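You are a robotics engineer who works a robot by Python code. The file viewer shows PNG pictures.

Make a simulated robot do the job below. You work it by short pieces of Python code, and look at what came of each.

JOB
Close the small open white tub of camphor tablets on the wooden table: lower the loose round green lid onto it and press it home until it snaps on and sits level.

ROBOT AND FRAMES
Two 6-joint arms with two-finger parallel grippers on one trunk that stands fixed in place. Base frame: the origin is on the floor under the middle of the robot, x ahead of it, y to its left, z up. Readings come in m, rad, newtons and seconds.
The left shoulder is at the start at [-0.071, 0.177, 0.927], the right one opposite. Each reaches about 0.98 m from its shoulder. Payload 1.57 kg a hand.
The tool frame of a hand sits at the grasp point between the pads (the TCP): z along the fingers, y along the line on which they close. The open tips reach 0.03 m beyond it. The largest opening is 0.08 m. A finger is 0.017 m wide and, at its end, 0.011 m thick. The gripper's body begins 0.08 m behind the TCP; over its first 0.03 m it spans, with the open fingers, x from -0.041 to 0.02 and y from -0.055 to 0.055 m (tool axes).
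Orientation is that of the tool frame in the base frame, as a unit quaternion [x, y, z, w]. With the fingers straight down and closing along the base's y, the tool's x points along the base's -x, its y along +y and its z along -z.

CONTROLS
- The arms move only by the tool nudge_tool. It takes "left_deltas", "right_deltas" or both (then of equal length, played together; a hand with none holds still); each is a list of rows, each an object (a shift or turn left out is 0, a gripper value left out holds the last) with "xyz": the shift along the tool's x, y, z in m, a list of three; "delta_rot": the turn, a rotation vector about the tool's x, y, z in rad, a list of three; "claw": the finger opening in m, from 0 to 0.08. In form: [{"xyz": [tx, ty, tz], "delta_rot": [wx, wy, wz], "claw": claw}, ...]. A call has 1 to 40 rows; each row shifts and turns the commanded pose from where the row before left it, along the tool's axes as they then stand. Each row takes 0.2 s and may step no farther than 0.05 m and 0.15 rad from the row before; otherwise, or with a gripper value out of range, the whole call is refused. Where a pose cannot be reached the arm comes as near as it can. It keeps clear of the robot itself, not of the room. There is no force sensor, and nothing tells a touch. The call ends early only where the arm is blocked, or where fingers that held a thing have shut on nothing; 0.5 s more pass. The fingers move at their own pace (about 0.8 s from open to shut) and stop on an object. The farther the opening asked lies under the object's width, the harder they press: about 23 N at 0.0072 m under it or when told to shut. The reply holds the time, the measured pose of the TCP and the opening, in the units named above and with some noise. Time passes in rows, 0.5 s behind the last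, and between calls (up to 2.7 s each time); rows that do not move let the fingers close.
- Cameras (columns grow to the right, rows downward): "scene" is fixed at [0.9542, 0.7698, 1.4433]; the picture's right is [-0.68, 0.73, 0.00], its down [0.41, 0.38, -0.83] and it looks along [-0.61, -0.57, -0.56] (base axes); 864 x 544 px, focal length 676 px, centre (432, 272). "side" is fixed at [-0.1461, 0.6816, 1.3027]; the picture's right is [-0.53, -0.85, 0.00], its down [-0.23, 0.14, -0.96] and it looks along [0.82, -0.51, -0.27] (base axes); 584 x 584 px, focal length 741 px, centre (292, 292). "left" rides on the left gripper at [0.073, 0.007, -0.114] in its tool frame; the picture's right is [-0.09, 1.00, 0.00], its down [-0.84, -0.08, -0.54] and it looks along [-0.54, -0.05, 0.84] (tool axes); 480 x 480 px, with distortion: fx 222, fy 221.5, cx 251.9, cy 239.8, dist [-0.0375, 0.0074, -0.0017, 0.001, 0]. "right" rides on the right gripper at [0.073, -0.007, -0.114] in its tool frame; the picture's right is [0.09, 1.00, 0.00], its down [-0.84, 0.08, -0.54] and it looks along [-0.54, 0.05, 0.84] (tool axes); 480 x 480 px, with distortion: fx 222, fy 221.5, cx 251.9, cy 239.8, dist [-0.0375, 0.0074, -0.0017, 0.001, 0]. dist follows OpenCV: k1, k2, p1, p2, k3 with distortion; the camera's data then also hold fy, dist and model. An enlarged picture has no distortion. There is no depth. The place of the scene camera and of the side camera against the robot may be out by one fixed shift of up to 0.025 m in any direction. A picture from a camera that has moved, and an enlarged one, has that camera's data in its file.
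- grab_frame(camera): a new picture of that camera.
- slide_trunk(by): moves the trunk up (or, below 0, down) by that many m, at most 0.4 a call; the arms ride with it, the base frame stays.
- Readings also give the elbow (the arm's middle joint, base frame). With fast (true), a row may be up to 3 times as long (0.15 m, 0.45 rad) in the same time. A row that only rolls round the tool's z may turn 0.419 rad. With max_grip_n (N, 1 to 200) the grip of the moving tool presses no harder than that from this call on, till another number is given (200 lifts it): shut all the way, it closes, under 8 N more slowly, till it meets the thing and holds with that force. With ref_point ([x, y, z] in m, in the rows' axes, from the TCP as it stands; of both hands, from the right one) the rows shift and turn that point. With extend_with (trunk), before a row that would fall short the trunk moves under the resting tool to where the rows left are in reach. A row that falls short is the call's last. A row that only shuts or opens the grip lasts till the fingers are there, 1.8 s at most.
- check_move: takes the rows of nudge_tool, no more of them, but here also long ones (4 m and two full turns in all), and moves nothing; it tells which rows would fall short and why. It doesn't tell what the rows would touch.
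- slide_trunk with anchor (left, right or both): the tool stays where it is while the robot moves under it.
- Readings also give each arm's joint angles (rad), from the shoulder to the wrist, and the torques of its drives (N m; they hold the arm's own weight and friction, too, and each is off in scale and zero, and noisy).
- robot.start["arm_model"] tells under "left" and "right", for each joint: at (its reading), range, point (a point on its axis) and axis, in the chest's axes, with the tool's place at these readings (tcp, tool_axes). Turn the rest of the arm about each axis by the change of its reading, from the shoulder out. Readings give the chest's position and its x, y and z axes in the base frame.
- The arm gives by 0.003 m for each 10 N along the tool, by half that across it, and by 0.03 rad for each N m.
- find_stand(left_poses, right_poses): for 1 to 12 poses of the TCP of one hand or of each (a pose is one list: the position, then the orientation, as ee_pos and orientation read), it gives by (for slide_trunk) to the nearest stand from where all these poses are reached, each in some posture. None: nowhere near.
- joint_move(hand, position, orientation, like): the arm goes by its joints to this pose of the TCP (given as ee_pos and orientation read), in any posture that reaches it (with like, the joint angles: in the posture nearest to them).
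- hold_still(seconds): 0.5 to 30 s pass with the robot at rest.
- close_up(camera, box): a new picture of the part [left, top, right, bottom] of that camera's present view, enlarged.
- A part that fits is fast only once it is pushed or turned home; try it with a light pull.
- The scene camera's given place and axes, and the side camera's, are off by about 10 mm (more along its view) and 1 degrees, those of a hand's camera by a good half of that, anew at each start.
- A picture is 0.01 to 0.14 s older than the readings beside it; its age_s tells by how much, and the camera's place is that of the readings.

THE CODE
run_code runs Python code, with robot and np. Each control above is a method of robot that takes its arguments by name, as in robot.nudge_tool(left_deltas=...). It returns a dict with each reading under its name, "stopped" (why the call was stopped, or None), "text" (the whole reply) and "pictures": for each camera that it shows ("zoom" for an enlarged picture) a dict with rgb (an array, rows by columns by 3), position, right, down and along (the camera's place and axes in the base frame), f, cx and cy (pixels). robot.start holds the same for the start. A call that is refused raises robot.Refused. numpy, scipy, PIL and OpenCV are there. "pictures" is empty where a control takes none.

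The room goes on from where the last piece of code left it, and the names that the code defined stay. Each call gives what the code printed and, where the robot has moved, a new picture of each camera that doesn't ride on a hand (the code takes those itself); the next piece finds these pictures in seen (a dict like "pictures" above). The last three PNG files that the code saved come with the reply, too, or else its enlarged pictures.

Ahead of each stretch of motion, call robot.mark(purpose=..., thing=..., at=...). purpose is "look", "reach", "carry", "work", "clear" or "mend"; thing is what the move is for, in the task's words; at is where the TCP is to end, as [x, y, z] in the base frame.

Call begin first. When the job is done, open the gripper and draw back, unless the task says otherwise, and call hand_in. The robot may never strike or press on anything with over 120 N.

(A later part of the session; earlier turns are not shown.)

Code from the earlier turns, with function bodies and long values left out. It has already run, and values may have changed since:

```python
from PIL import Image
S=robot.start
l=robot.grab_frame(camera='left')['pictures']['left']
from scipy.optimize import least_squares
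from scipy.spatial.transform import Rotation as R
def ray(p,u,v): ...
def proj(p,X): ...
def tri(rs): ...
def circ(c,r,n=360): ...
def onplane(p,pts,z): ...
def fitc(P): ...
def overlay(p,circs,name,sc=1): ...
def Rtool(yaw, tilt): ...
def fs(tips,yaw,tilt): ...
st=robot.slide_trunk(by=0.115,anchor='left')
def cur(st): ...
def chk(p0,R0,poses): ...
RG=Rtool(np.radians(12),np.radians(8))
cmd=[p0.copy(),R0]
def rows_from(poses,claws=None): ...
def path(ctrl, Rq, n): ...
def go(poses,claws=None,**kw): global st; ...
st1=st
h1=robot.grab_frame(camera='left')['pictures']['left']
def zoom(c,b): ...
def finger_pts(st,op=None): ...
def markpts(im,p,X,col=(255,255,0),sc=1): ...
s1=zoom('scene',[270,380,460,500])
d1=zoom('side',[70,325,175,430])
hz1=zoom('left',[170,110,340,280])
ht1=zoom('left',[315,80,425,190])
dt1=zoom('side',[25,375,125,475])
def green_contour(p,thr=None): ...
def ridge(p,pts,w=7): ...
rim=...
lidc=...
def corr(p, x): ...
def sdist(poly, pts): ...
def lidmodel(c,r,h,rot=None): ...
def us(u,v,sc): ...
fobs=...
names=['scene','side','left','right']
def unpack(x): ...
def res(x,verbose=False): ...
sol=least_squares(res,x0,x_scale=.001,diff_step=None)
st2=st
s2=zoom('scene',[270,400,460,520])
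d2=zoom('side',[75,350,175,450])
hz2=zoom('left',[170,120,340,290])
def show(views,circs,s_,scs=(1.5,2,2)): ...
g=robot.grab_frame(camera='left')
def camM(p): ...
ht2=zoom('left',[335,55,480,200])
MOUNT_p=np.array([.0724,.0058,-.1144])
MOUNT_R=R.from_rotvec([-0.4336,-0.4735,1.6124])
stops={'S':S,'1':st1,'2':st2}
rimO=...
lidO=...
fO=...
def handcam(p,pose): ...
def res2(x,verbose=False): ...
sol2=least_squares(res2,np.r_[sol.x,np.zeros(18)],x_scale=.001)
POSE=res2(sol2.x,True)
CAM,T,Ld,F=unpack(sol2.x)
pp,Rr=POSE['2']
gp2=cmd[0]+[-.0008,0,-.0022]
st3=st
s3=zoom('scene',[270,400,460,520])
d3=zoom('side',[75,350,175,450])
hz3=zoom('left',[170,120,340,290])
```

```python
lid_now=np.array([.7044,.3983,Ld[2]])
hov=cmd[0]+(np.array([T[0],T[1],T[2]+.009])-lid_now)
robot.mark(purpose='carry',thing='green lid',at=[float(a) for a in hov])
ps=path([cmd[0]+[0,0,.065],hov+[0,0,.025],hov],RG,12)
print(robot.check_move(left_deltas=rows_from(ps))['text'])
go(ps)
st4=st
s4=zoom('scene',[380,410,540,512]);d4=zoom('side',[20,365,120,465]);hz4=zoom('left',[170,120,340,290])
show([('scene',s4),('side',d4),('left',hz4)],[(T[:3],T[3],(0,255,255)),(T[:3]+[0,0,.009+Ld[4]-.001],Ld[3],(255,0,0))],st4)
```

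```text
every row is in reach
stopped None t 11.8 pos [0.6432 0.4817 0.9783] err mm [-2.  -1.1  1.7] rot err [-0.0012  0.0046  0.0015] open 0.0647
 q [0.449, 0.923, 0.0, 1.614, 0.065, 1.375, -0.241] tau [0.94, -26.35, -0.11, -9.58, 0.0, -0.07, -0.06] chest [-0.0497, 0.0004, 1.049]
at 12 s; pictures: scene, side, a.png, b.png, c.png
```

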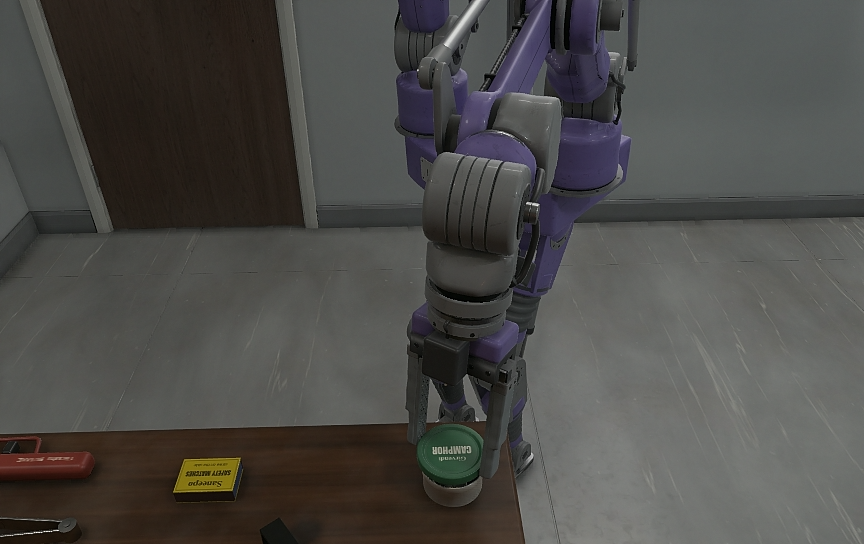

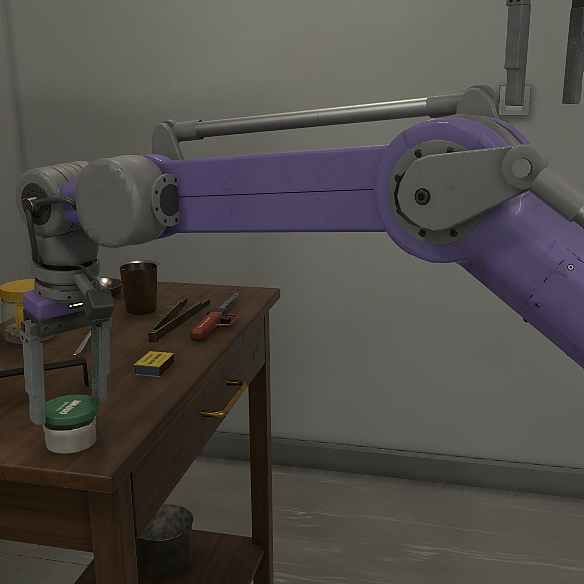

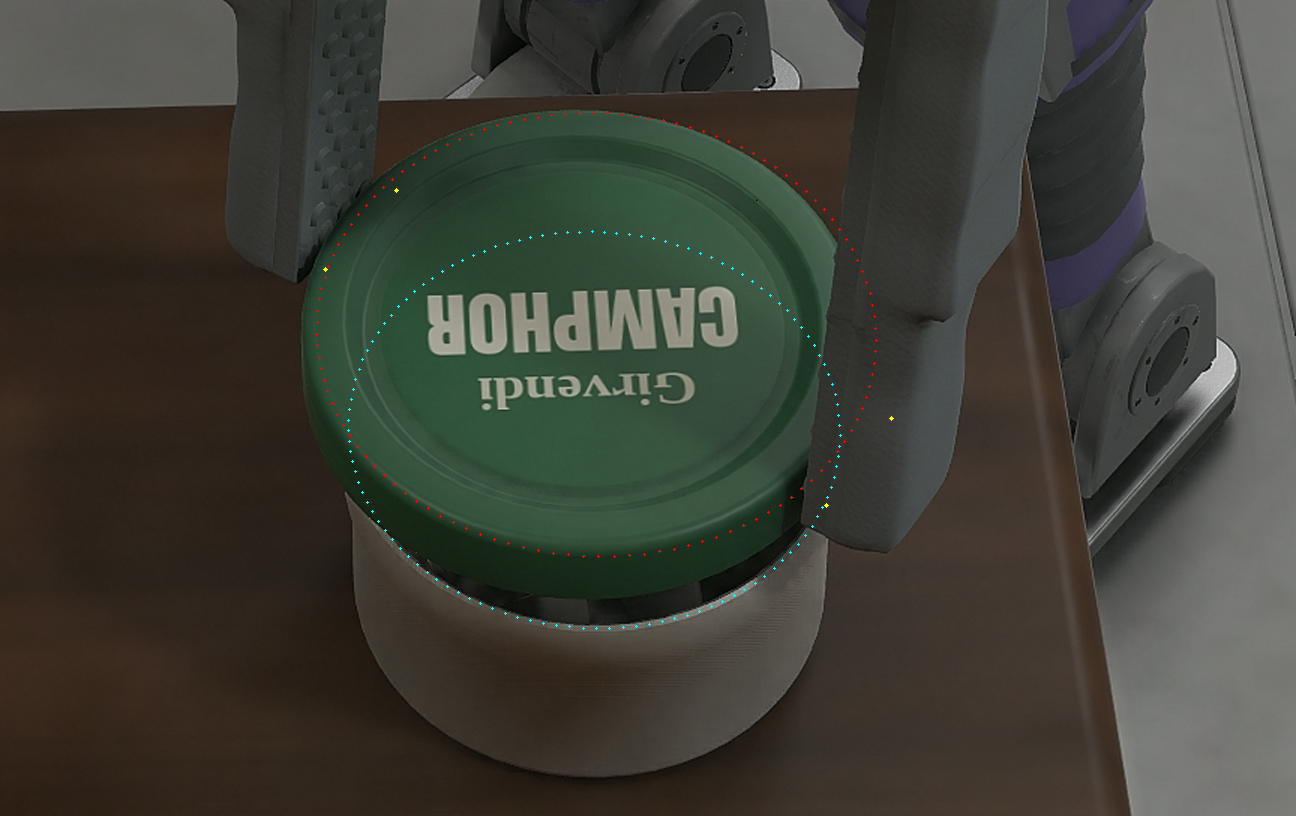

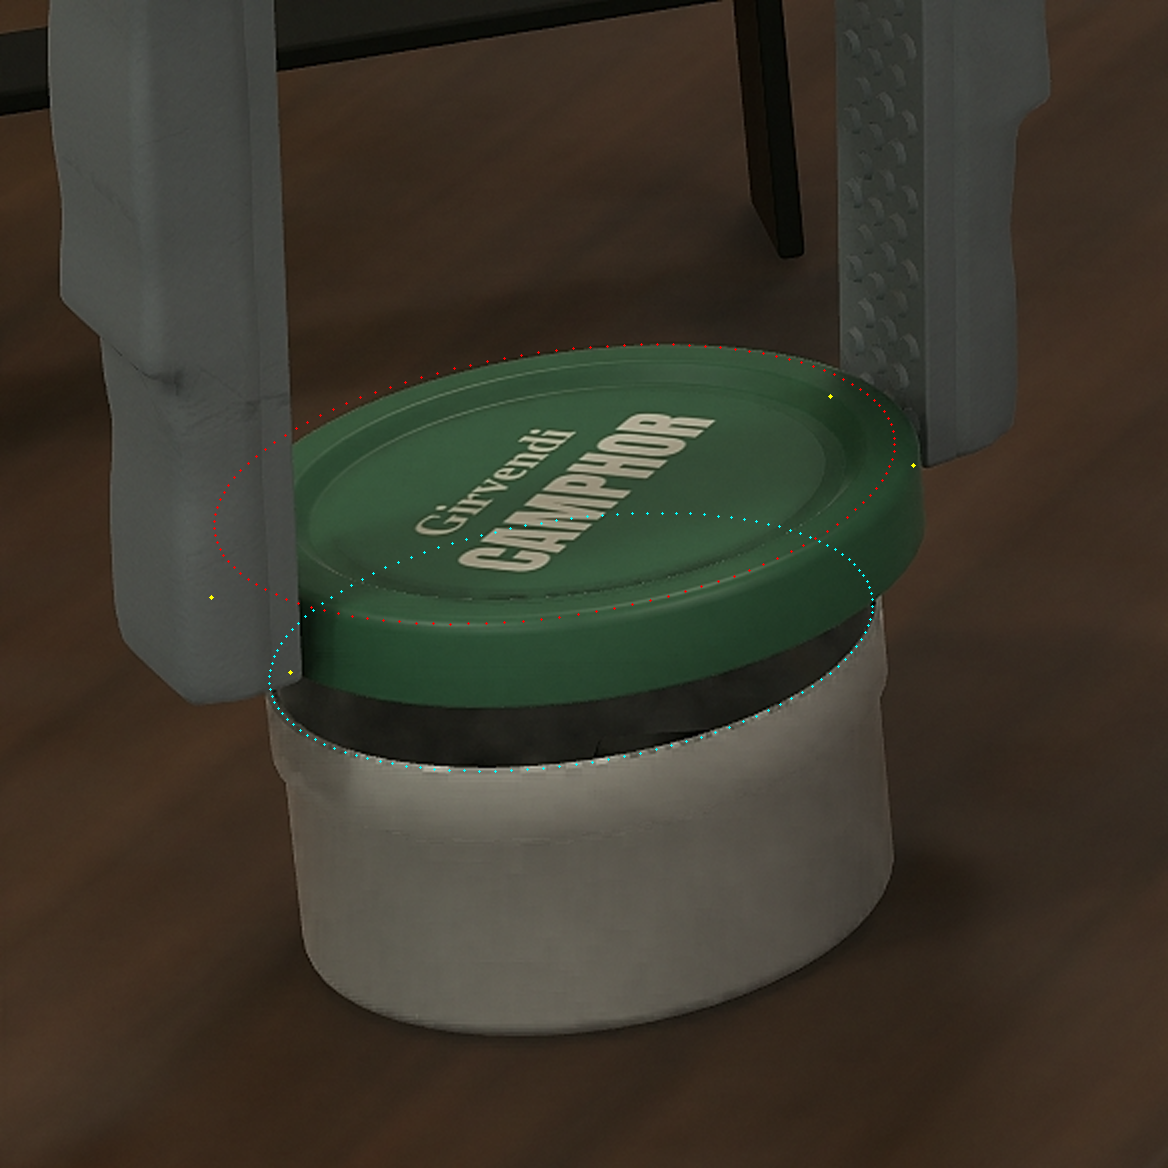

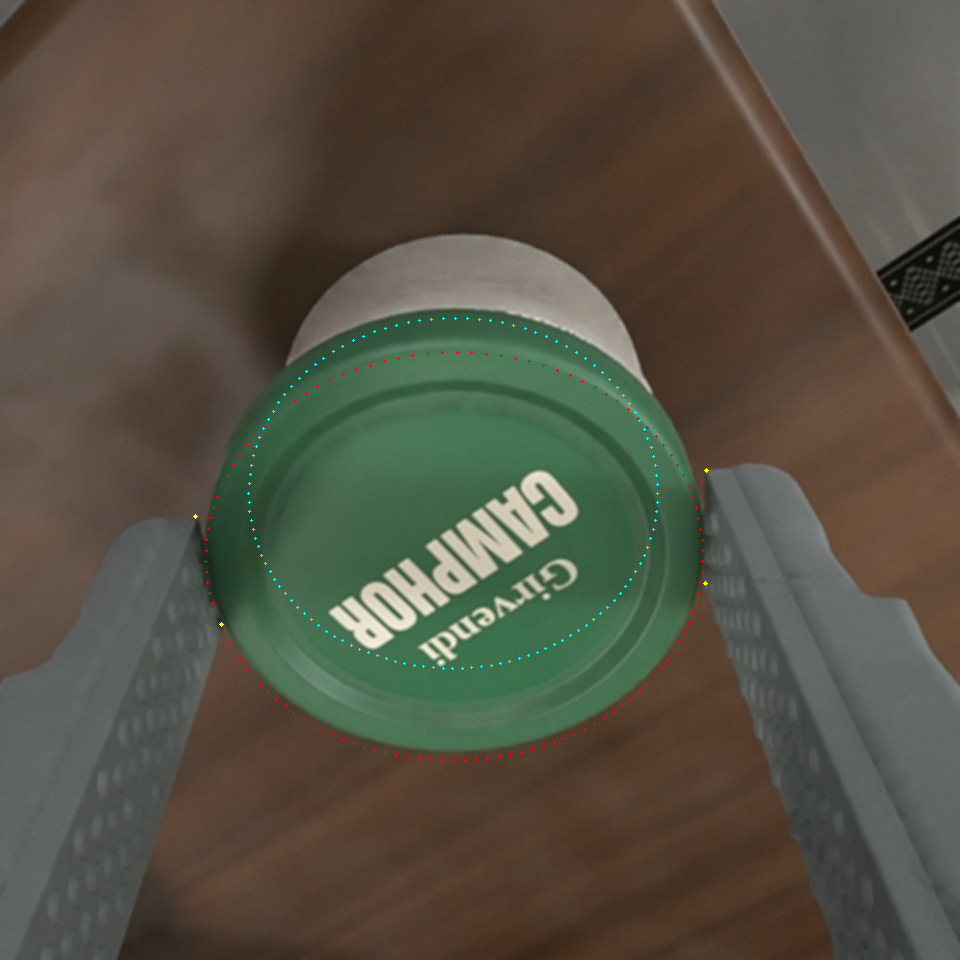

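```python
def fitlid(views,c0,free_tilt=True):
    obs=[]
    for n,p in views:
        c=green_contour(p,0.1)[::4];obs.append((corr(p,CAM[n]),c))
    def f(x,obs): return np.concatenate([sdist(proj(q,lidmodel(x[:3],Ld[3],Ld[4],[x[3],x[4],0] if free_tilt else None)),c)+.7 for q,c in obs])
    x=np.r_[c0,0,0]
    x=least_squares(f,x,args=(obs,),x_scale=[.001]*3+[.01]*2,loss='cauchy',f_scale=2).x
    obs=[(q,c[np.abs(f(x,[(q,c)]))<2]) for q,c in obs]
    s_=least_squares(f,x,args=(obs,),x_scale=[.001]*3+[.01]*2,loss='soft_l1');x=s_.x
    print('lid base - rim (mm)',np.round((x[:3]-T[:3])*1e3,2),'tilt deg',np.degrees(x[3:]).round(2),'rms',np.std(s_.fun).round(2),np.mean(s_.fun).round(2),[len(c) for q,c in obs])
    return x
x4=fitlid([('scene',s4),('side',d4)],T[:3]+[0,0,.009])
fitlid([('scene',s4),('side',d4)],T[:3]+[0,0,.009],False)
fitlid([('scene',s1),('side',d1)],Ld[:3]);print((Ld[:3]-T[:3])*1e3)
fitlid([('scene',s3),('side',d3)],Ld[:3])
```

```text
lid base - rim (mm) [ 0.15 -2.02  7.65] tilt deg [-0.26 -0.33] rms 0.66 0.23 [195, 170]
lid base - rim (mm) [ 0.11 -2.01  7.65] tilt deg [0. 0.] rms 0.74 0.5 [196, 170]
lid base - rim (mm) [ 55.65 -83.67 -28.28] tilt deg [ 0.11 -0.13] rms 0.58 0.05 [205, 162]
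[ 55.7019 -83.6182 -28.2431]
lid base - rim (mm) [ 55.13 -84.45 -28.33] tilt deg [ 0.08 -0.18] rms 0.59 -0.02 [153, 147]
at 12 s; pictures: none, as the robot has not moved
```

```python
tg=cmd[0]+[-.0001,.002,-.0066]
robot.mark(purpose='carry',thing='green lid',at=[float(a) for a in tg])
go(path([tg+[0,0,.003],tg],RG,3))
def look():
    global sv,dv,hv
    sv=zoom('scene',[380,410,540,512]);dv=zoom('side',[20,365,120,465]);hv=zoom('left',[170,120,340,290])
    x=fitlid([('scene',sv),('side',dv)],T[:3]+[0,0,-.002])
    show([('scene',sv),('side',dv),('left',hv)],[(T[:3],T[3],(0,255,255)),([T[0],T[1],Ld[2]+.001],.0275,(255,0,255))],st)
    return x
x5=look();st5=st
```

```text
stopped None t 12.7 pos [0.6455 0.4834 0.9704] err mm [ 0.4 -1.4  0.4] rot err [-0.0012  0.0046  0.0015] open 0.0647
 q [0.449, 0.935, 0.0, 1.627, 0.065, 1.375, -0.241] tau [0.72, -26.03, 0.11, -8.87, -0.01, 0.03, -0.03] chest [-0.0497, 0.0003, 1.049]
lid base - rim (mm) [ 0.97 -0.68  1.35] tilt deg [ 0.07 -0.3 ] rms 0.6 0.05 [199, 170]
at 13 s; pictures: scene, side, a.png, b.png, c.png
```

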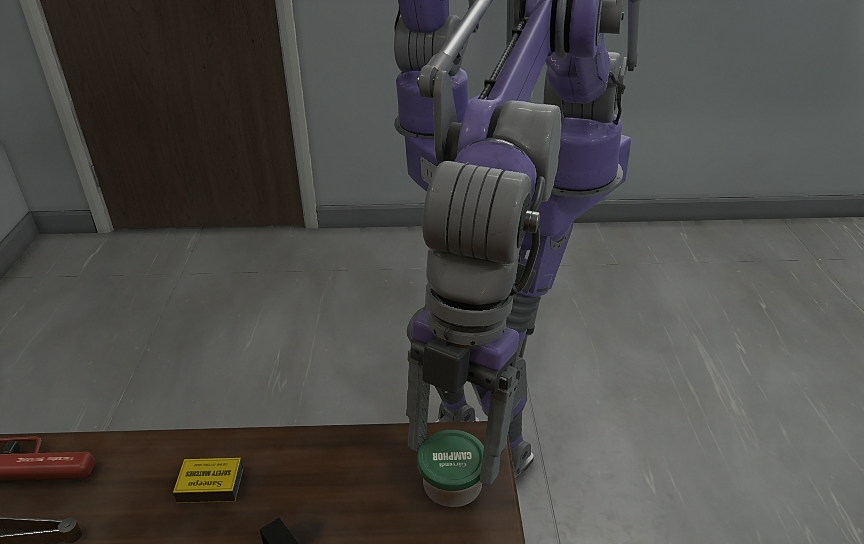

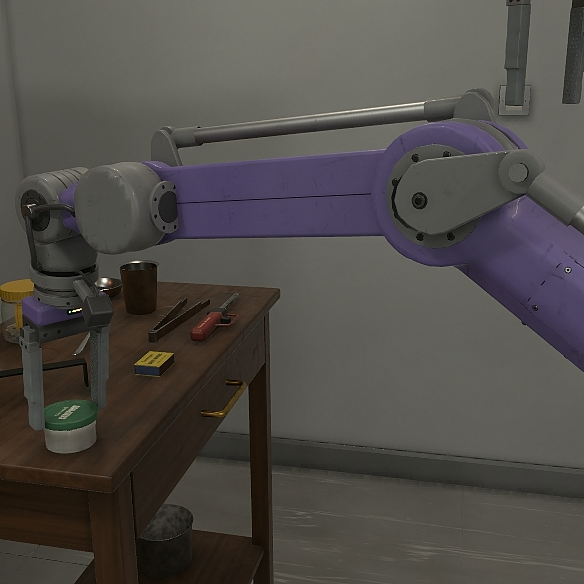

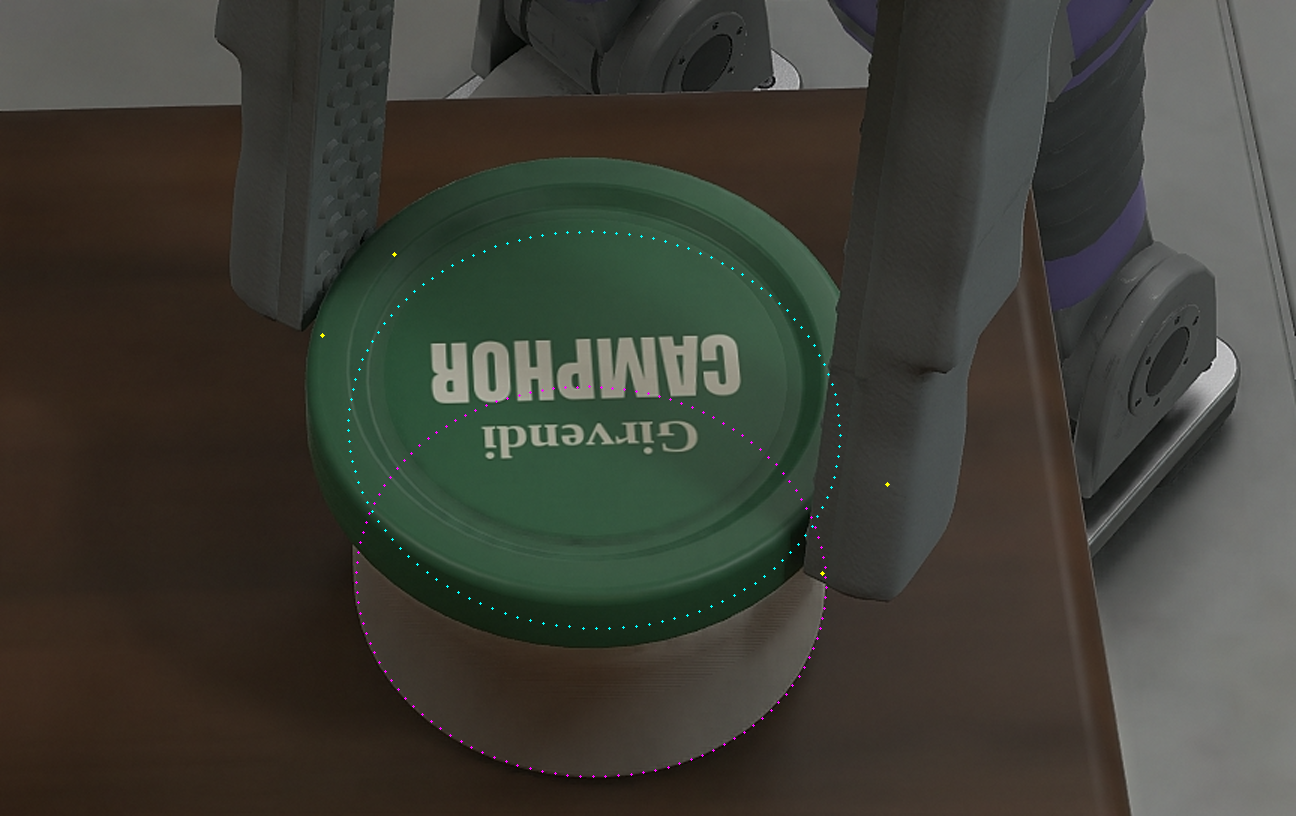

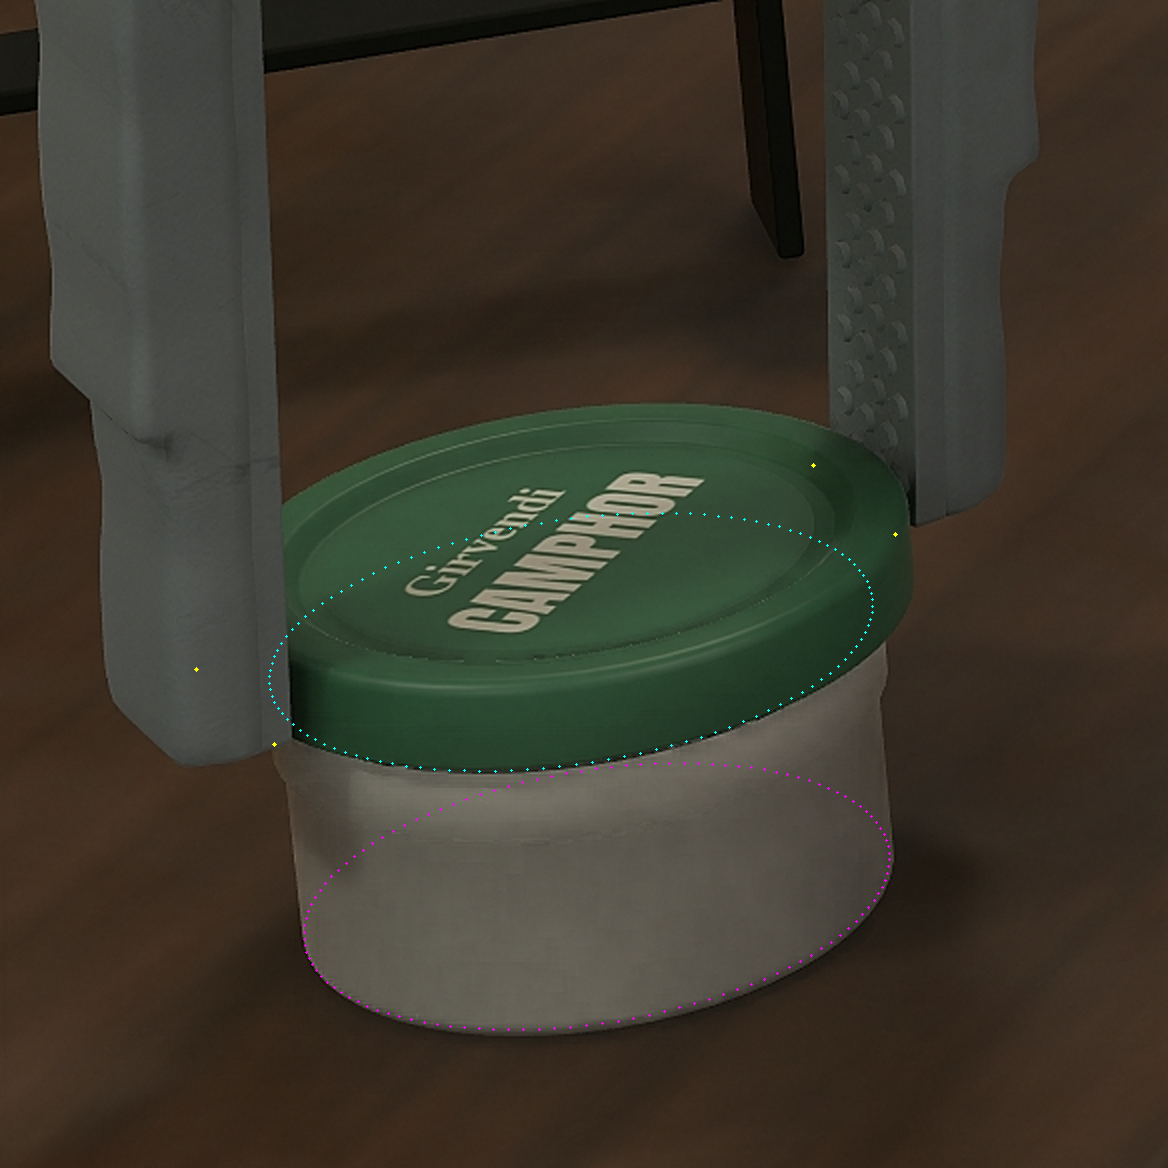

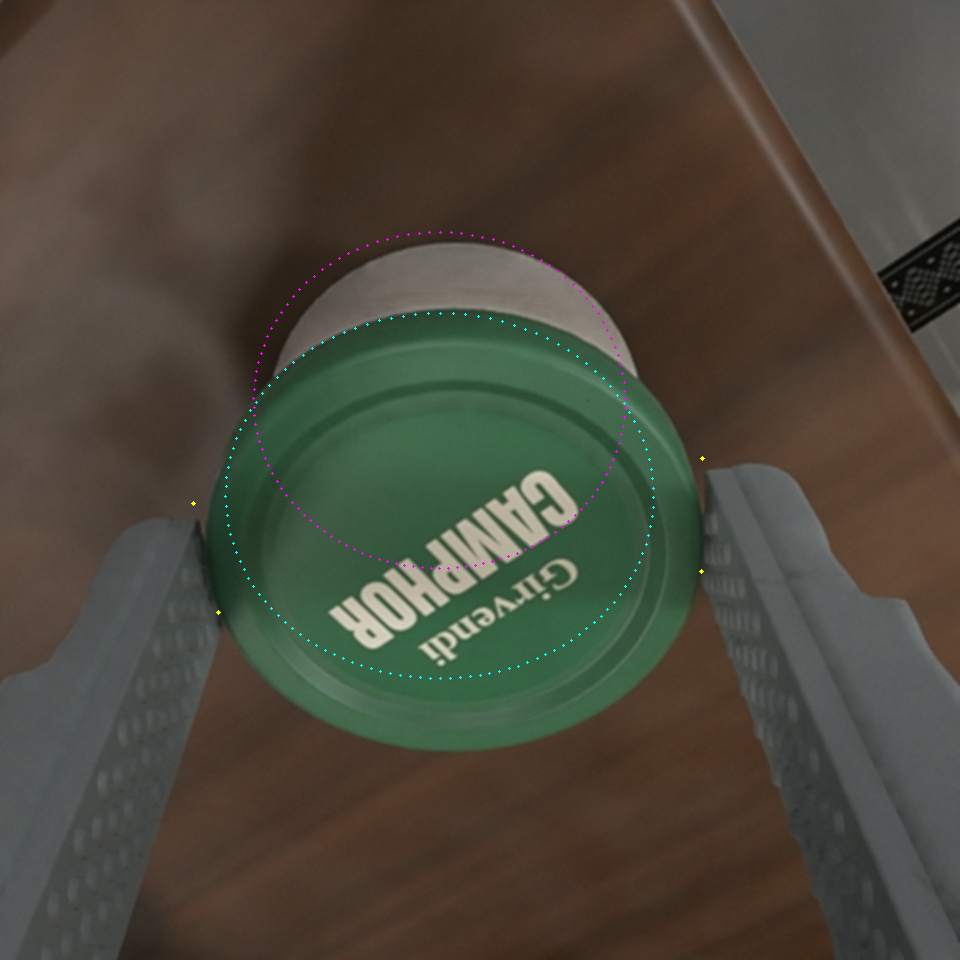

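```python
b=cmd[0]+[-.0009,.0007,0]
ps=[(b+[0,0,-d],RG) for d in (.0005,.002,.004,.006,.008,.010,.012)]
robot.mark(purpose='work',thing='green lid',at=[float(a) for a in ps[-1][0]])
go(ps)
x6=look();st6=st
```

```text
stopped None t 14.4 pos [0.6452 0.4835 0.9642] err mm [ 1.  -2.   6.2] rot err [-0.0007 -0.0013  0.0034] open 0.0647
 q [0.452, 0.934, 0.0, 1.653, 0.065, 1.37, -0.244] tau [0.66, -23.23, -0.05, -5.5, -0.15, 1.08, 0.0] chest [-0.0501, -0.0008, 1.0499]
lid base - rim (mm) [-0.33  0.74 -5.38] tilt deg [ 0.24 -0.49] rms 0.59 0.04 [199, 168]
at 14 s; pictures: scene, side, a.png, b.png, c.png
```

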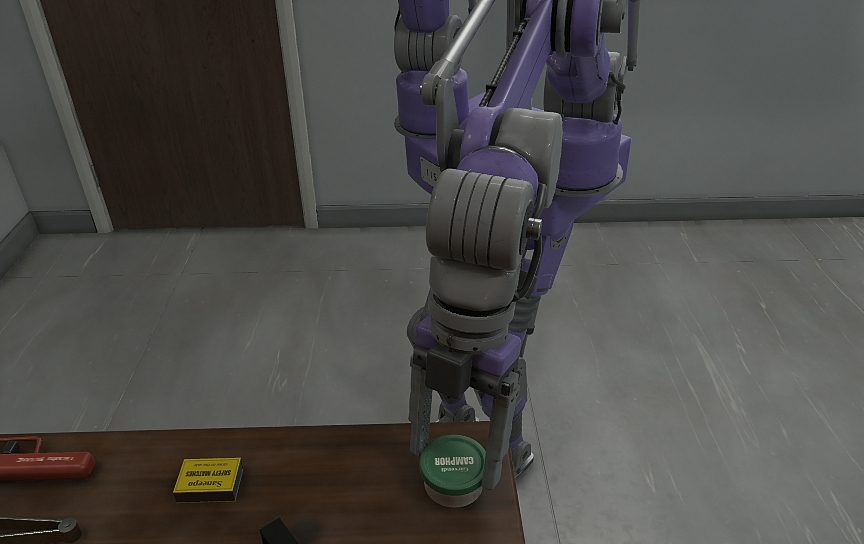

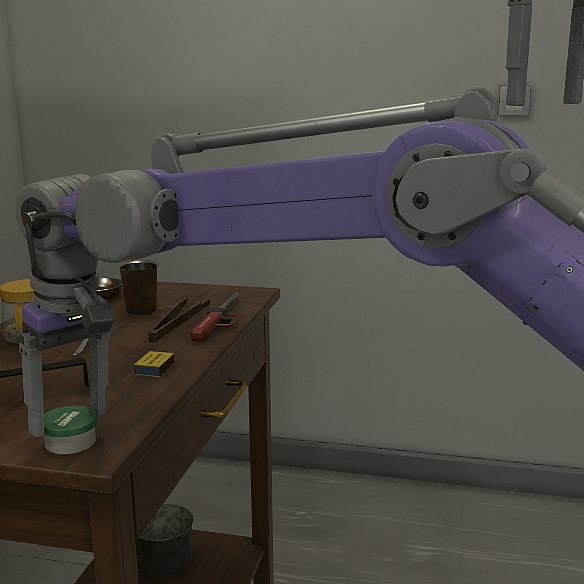

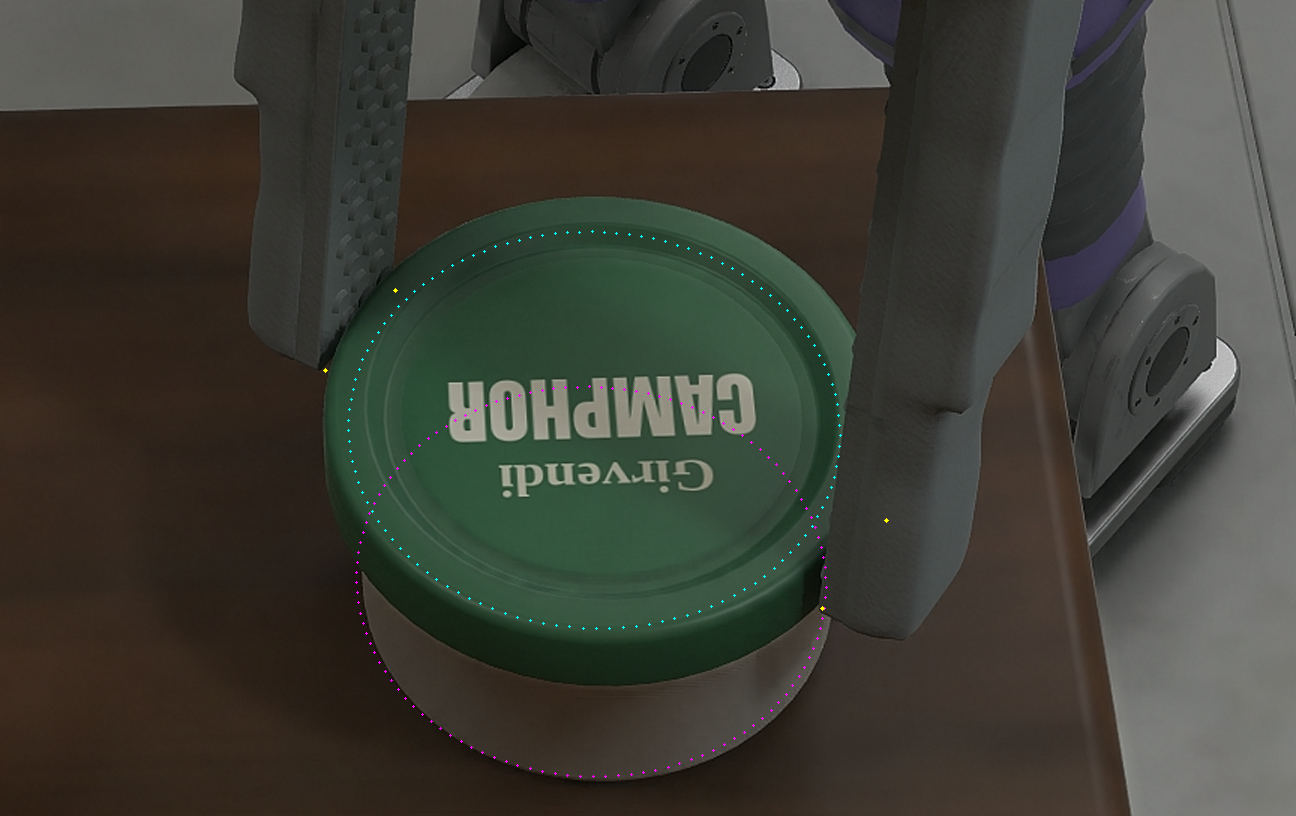

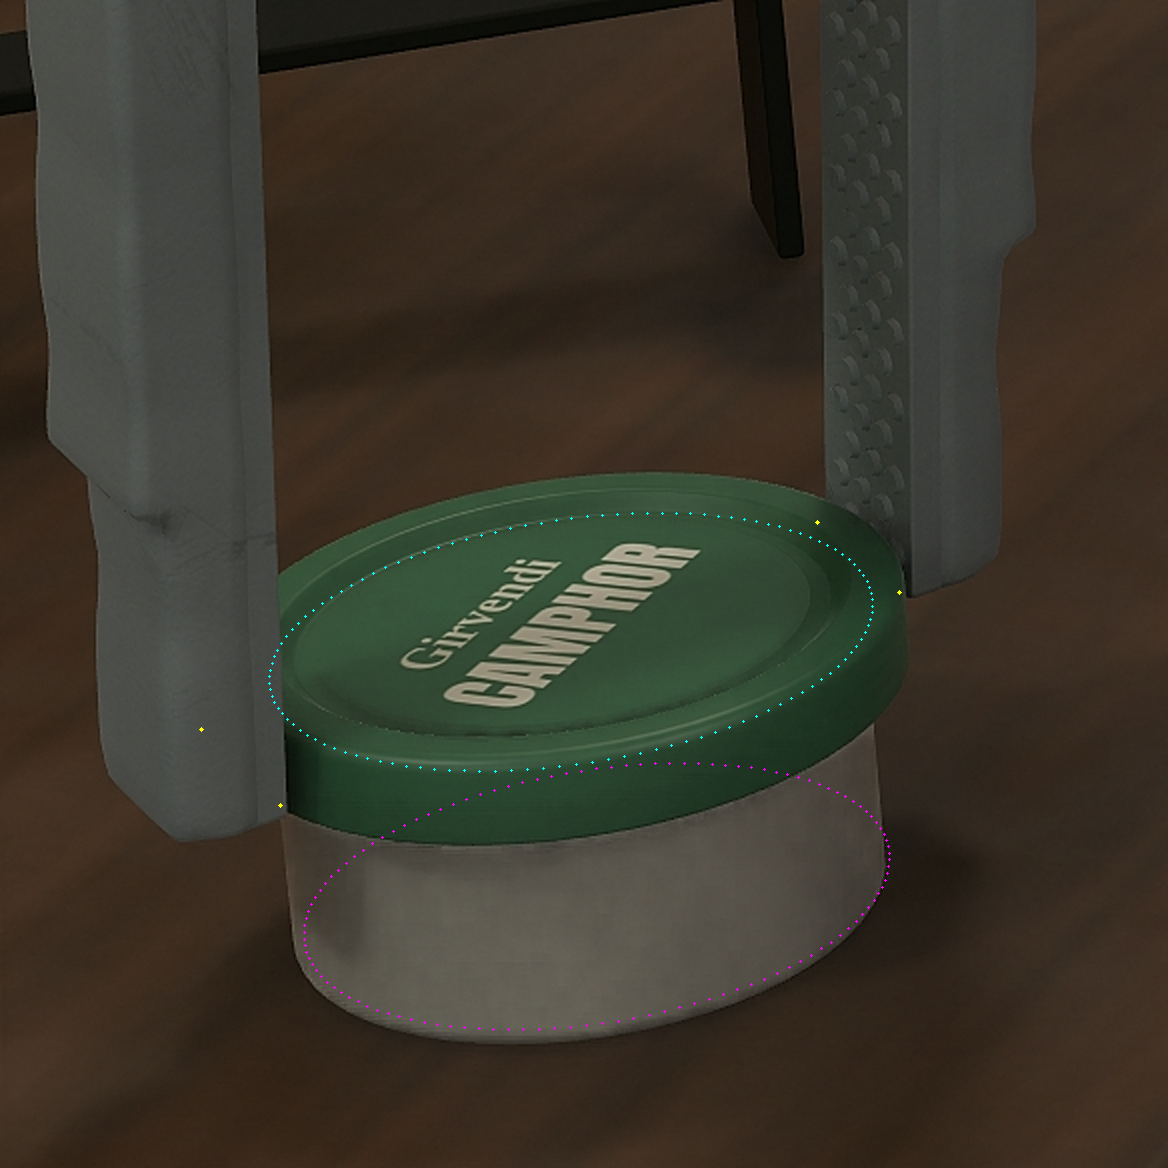

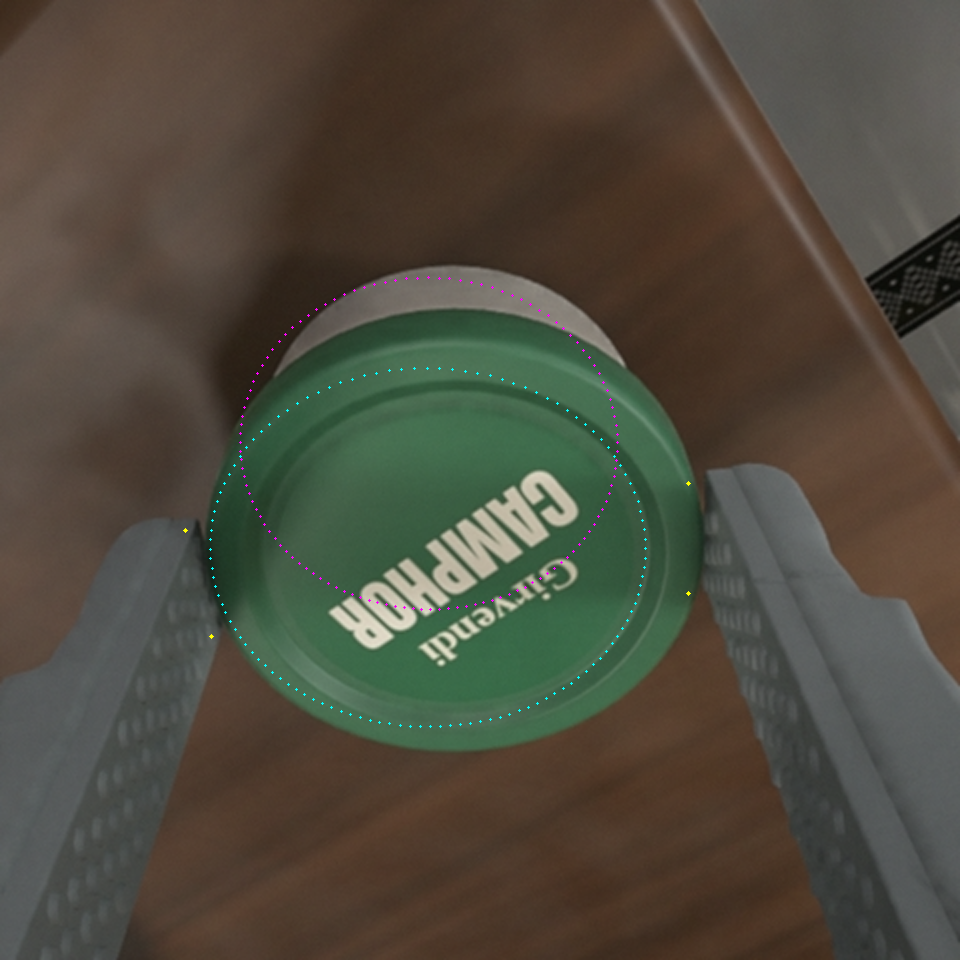

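```python
b=cmd[0].copy()
ps=[(b+[0,0,-d],RG) for d in (.002,.004,.006)]
robot.mark(purpose='work',thing='green lid',at=[float(a) for a in ps[-1][0]])
go(ps)
x7=look();st7=st
```

```text
stopped None t 15.3 pos [0.6434 0.4841 0.9625] err mm [-0.8 -1.4 10.5] rot err [ 0.006  -0.0067  0.0018] open 0.0649
 q [0.452, 0.932, 0.0, 1.663, 0.065, 1.367, -0.246] tau [0.61, -19.3, 0.03, -0.93, -0.36, 1.99, 0.04] chest [-0.0511, -0.0022, 1.0491]
lid base - rim (mm) [-1.03  0.48 -6.06] tilt deg [ 0.06 -0.42] rms 0.6 0.09 [200, 166]
at 15 s; pictures: scene, side, a.png, b.png, c.png
```

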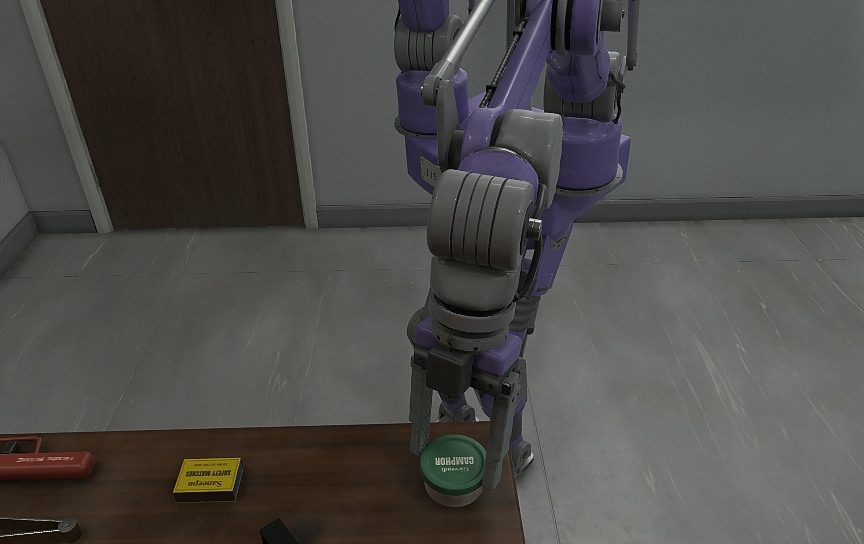

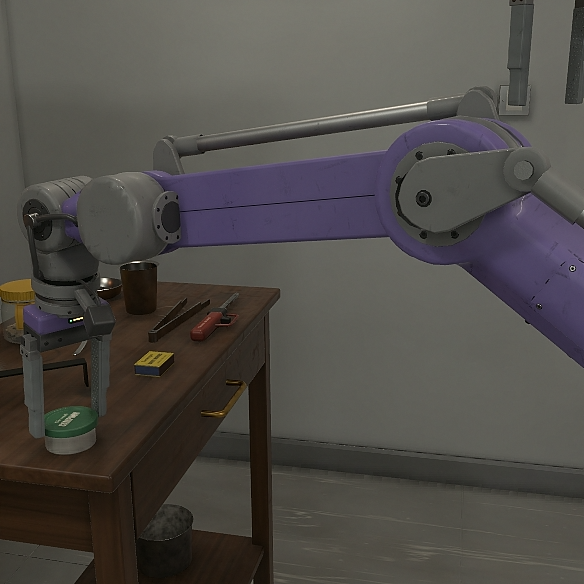

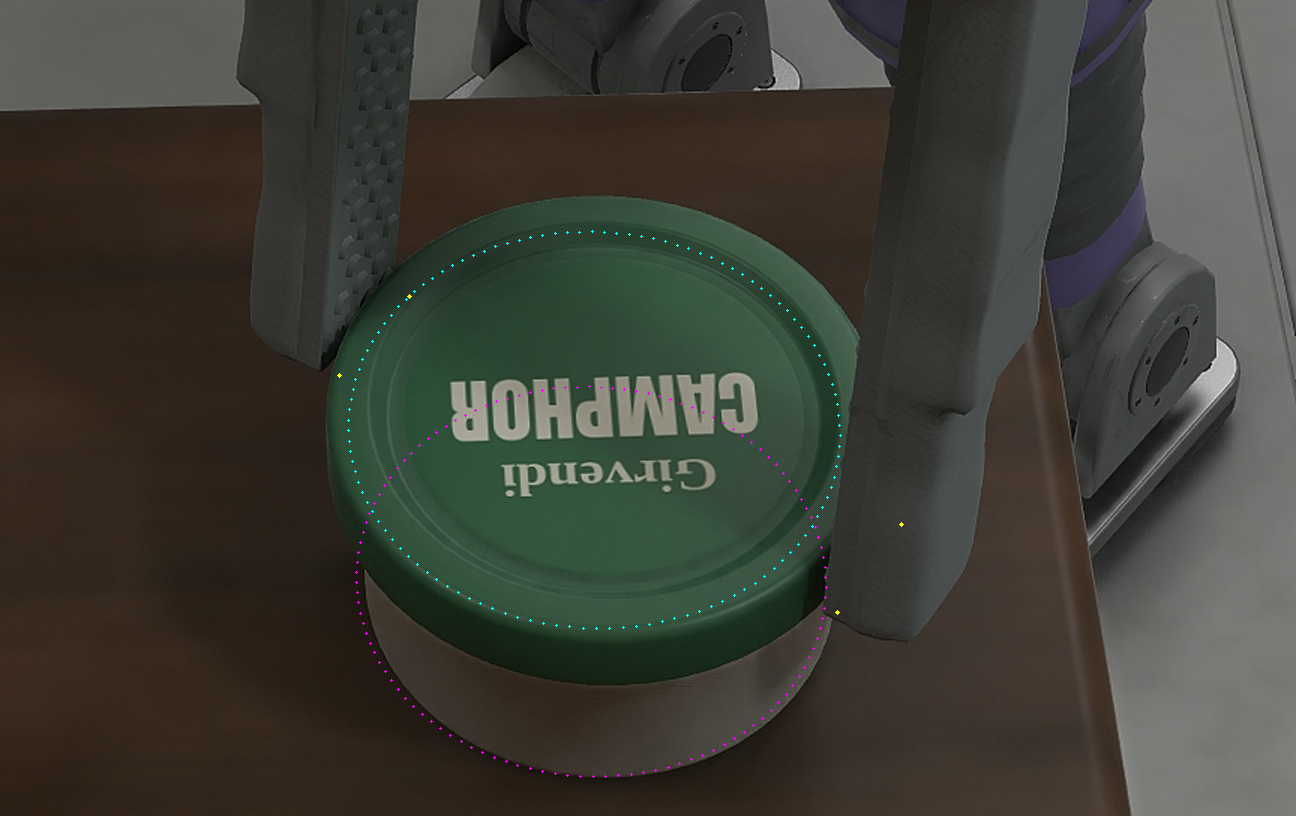

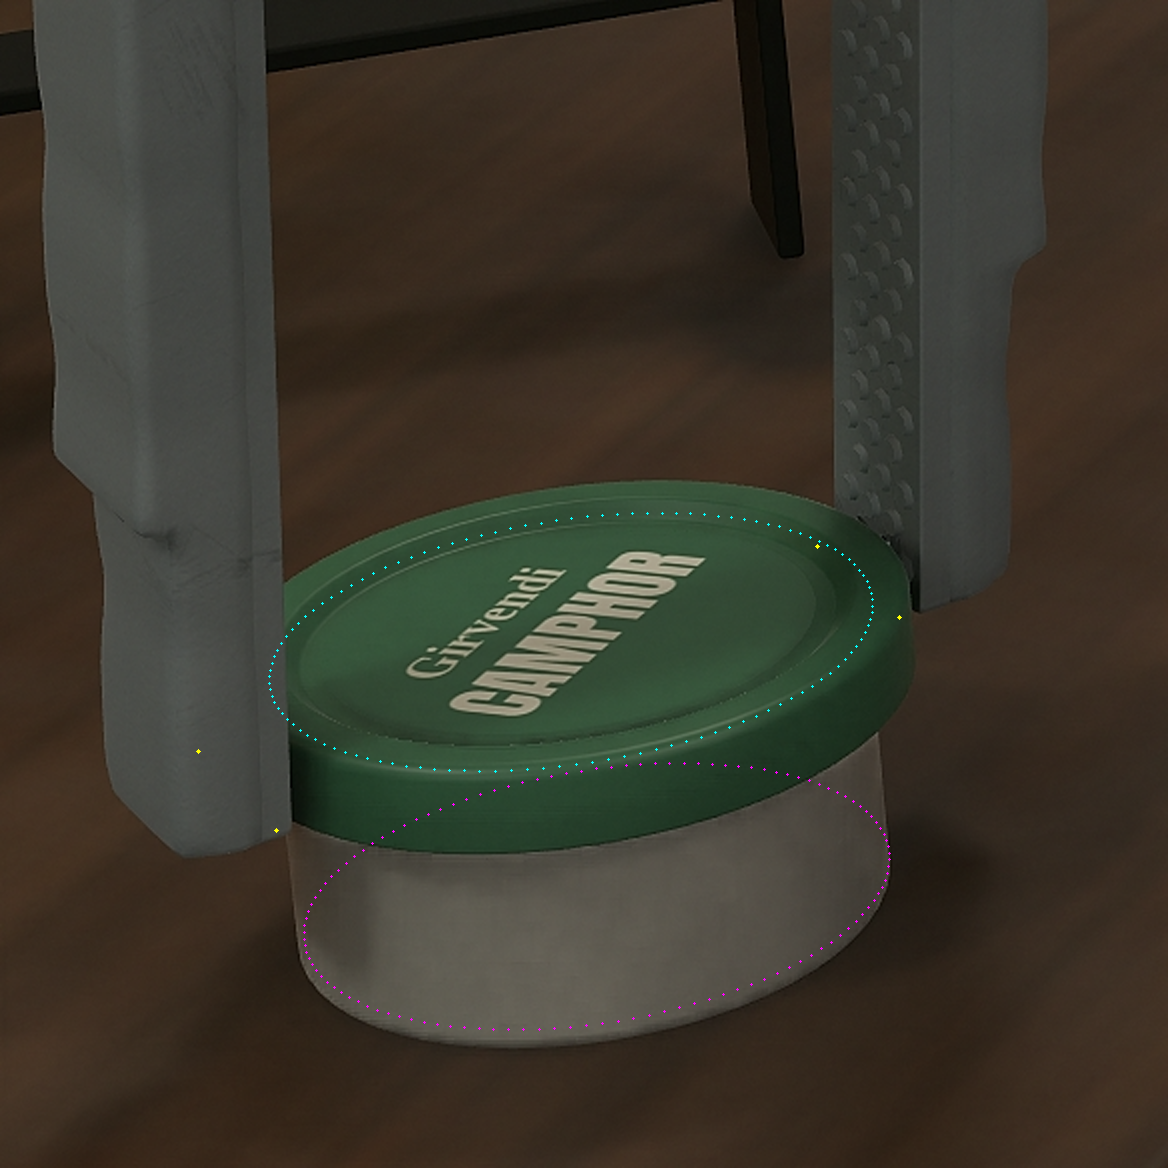

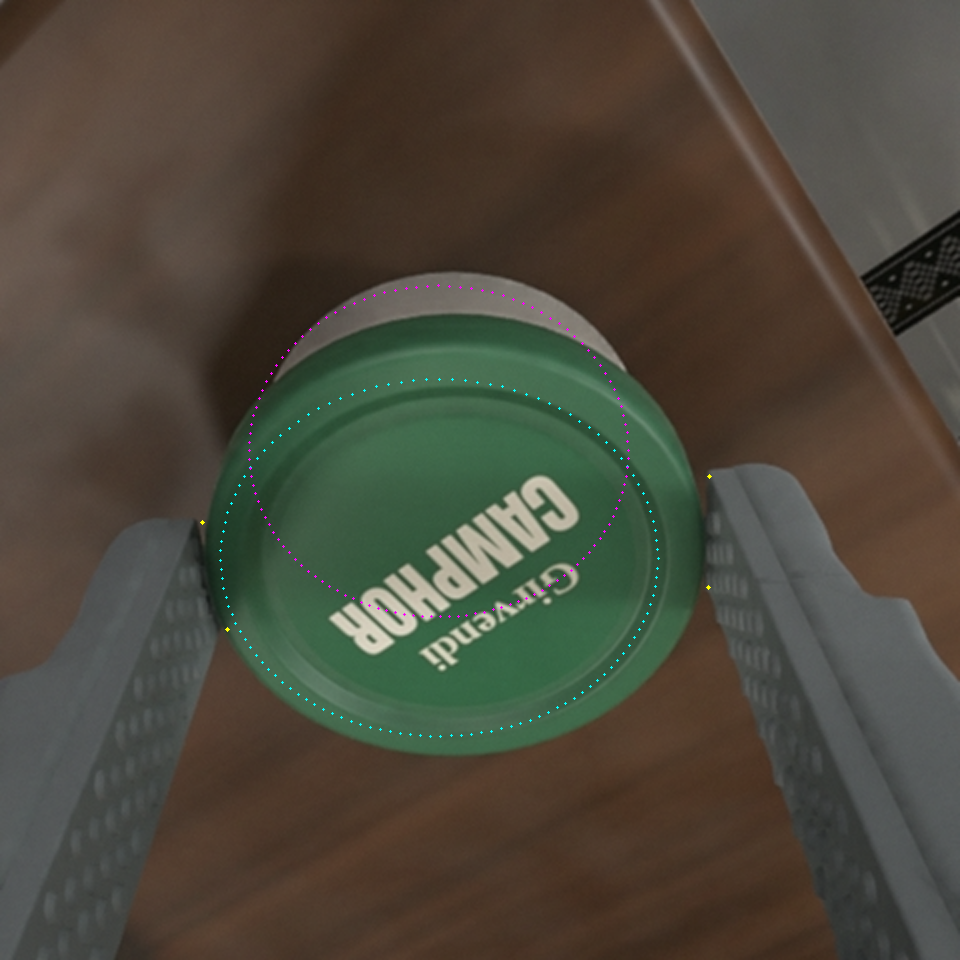

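```python
b=cmd[0].copy()
ps=[(b+[0,0,-d],RG) for d in (.0018,.0035)]
robot.mark(purpose='work',thing='green lid',at=[float(a) for a in ps[-1][0]])
go(ps)
x8=look();st8=st
```

```text
stopped None t 16.0 pos [0.6419 0.4829 0.9602] err mm [-2.3 -2.6 11.7] rot err [ 0.0059 -0.0067  0.0038] open 0.0646
 q [0.45, 0.932, 0.0, 1.669, 0.065, 1.368, -0.243] tau [-0.63, -18.54, -0.17, -1.25, -0.04, 1.51, 0.06] chest [-0.0513, -0.002, 1.049]
lid base - rim (mm) [-1.53  0.14 -6.11] tilt deg [ 0.11 -0.33] rms 0.6 0.09 [198, 168]
at 16 s; pictures: scene, side, a.png, b.png, c.png
```

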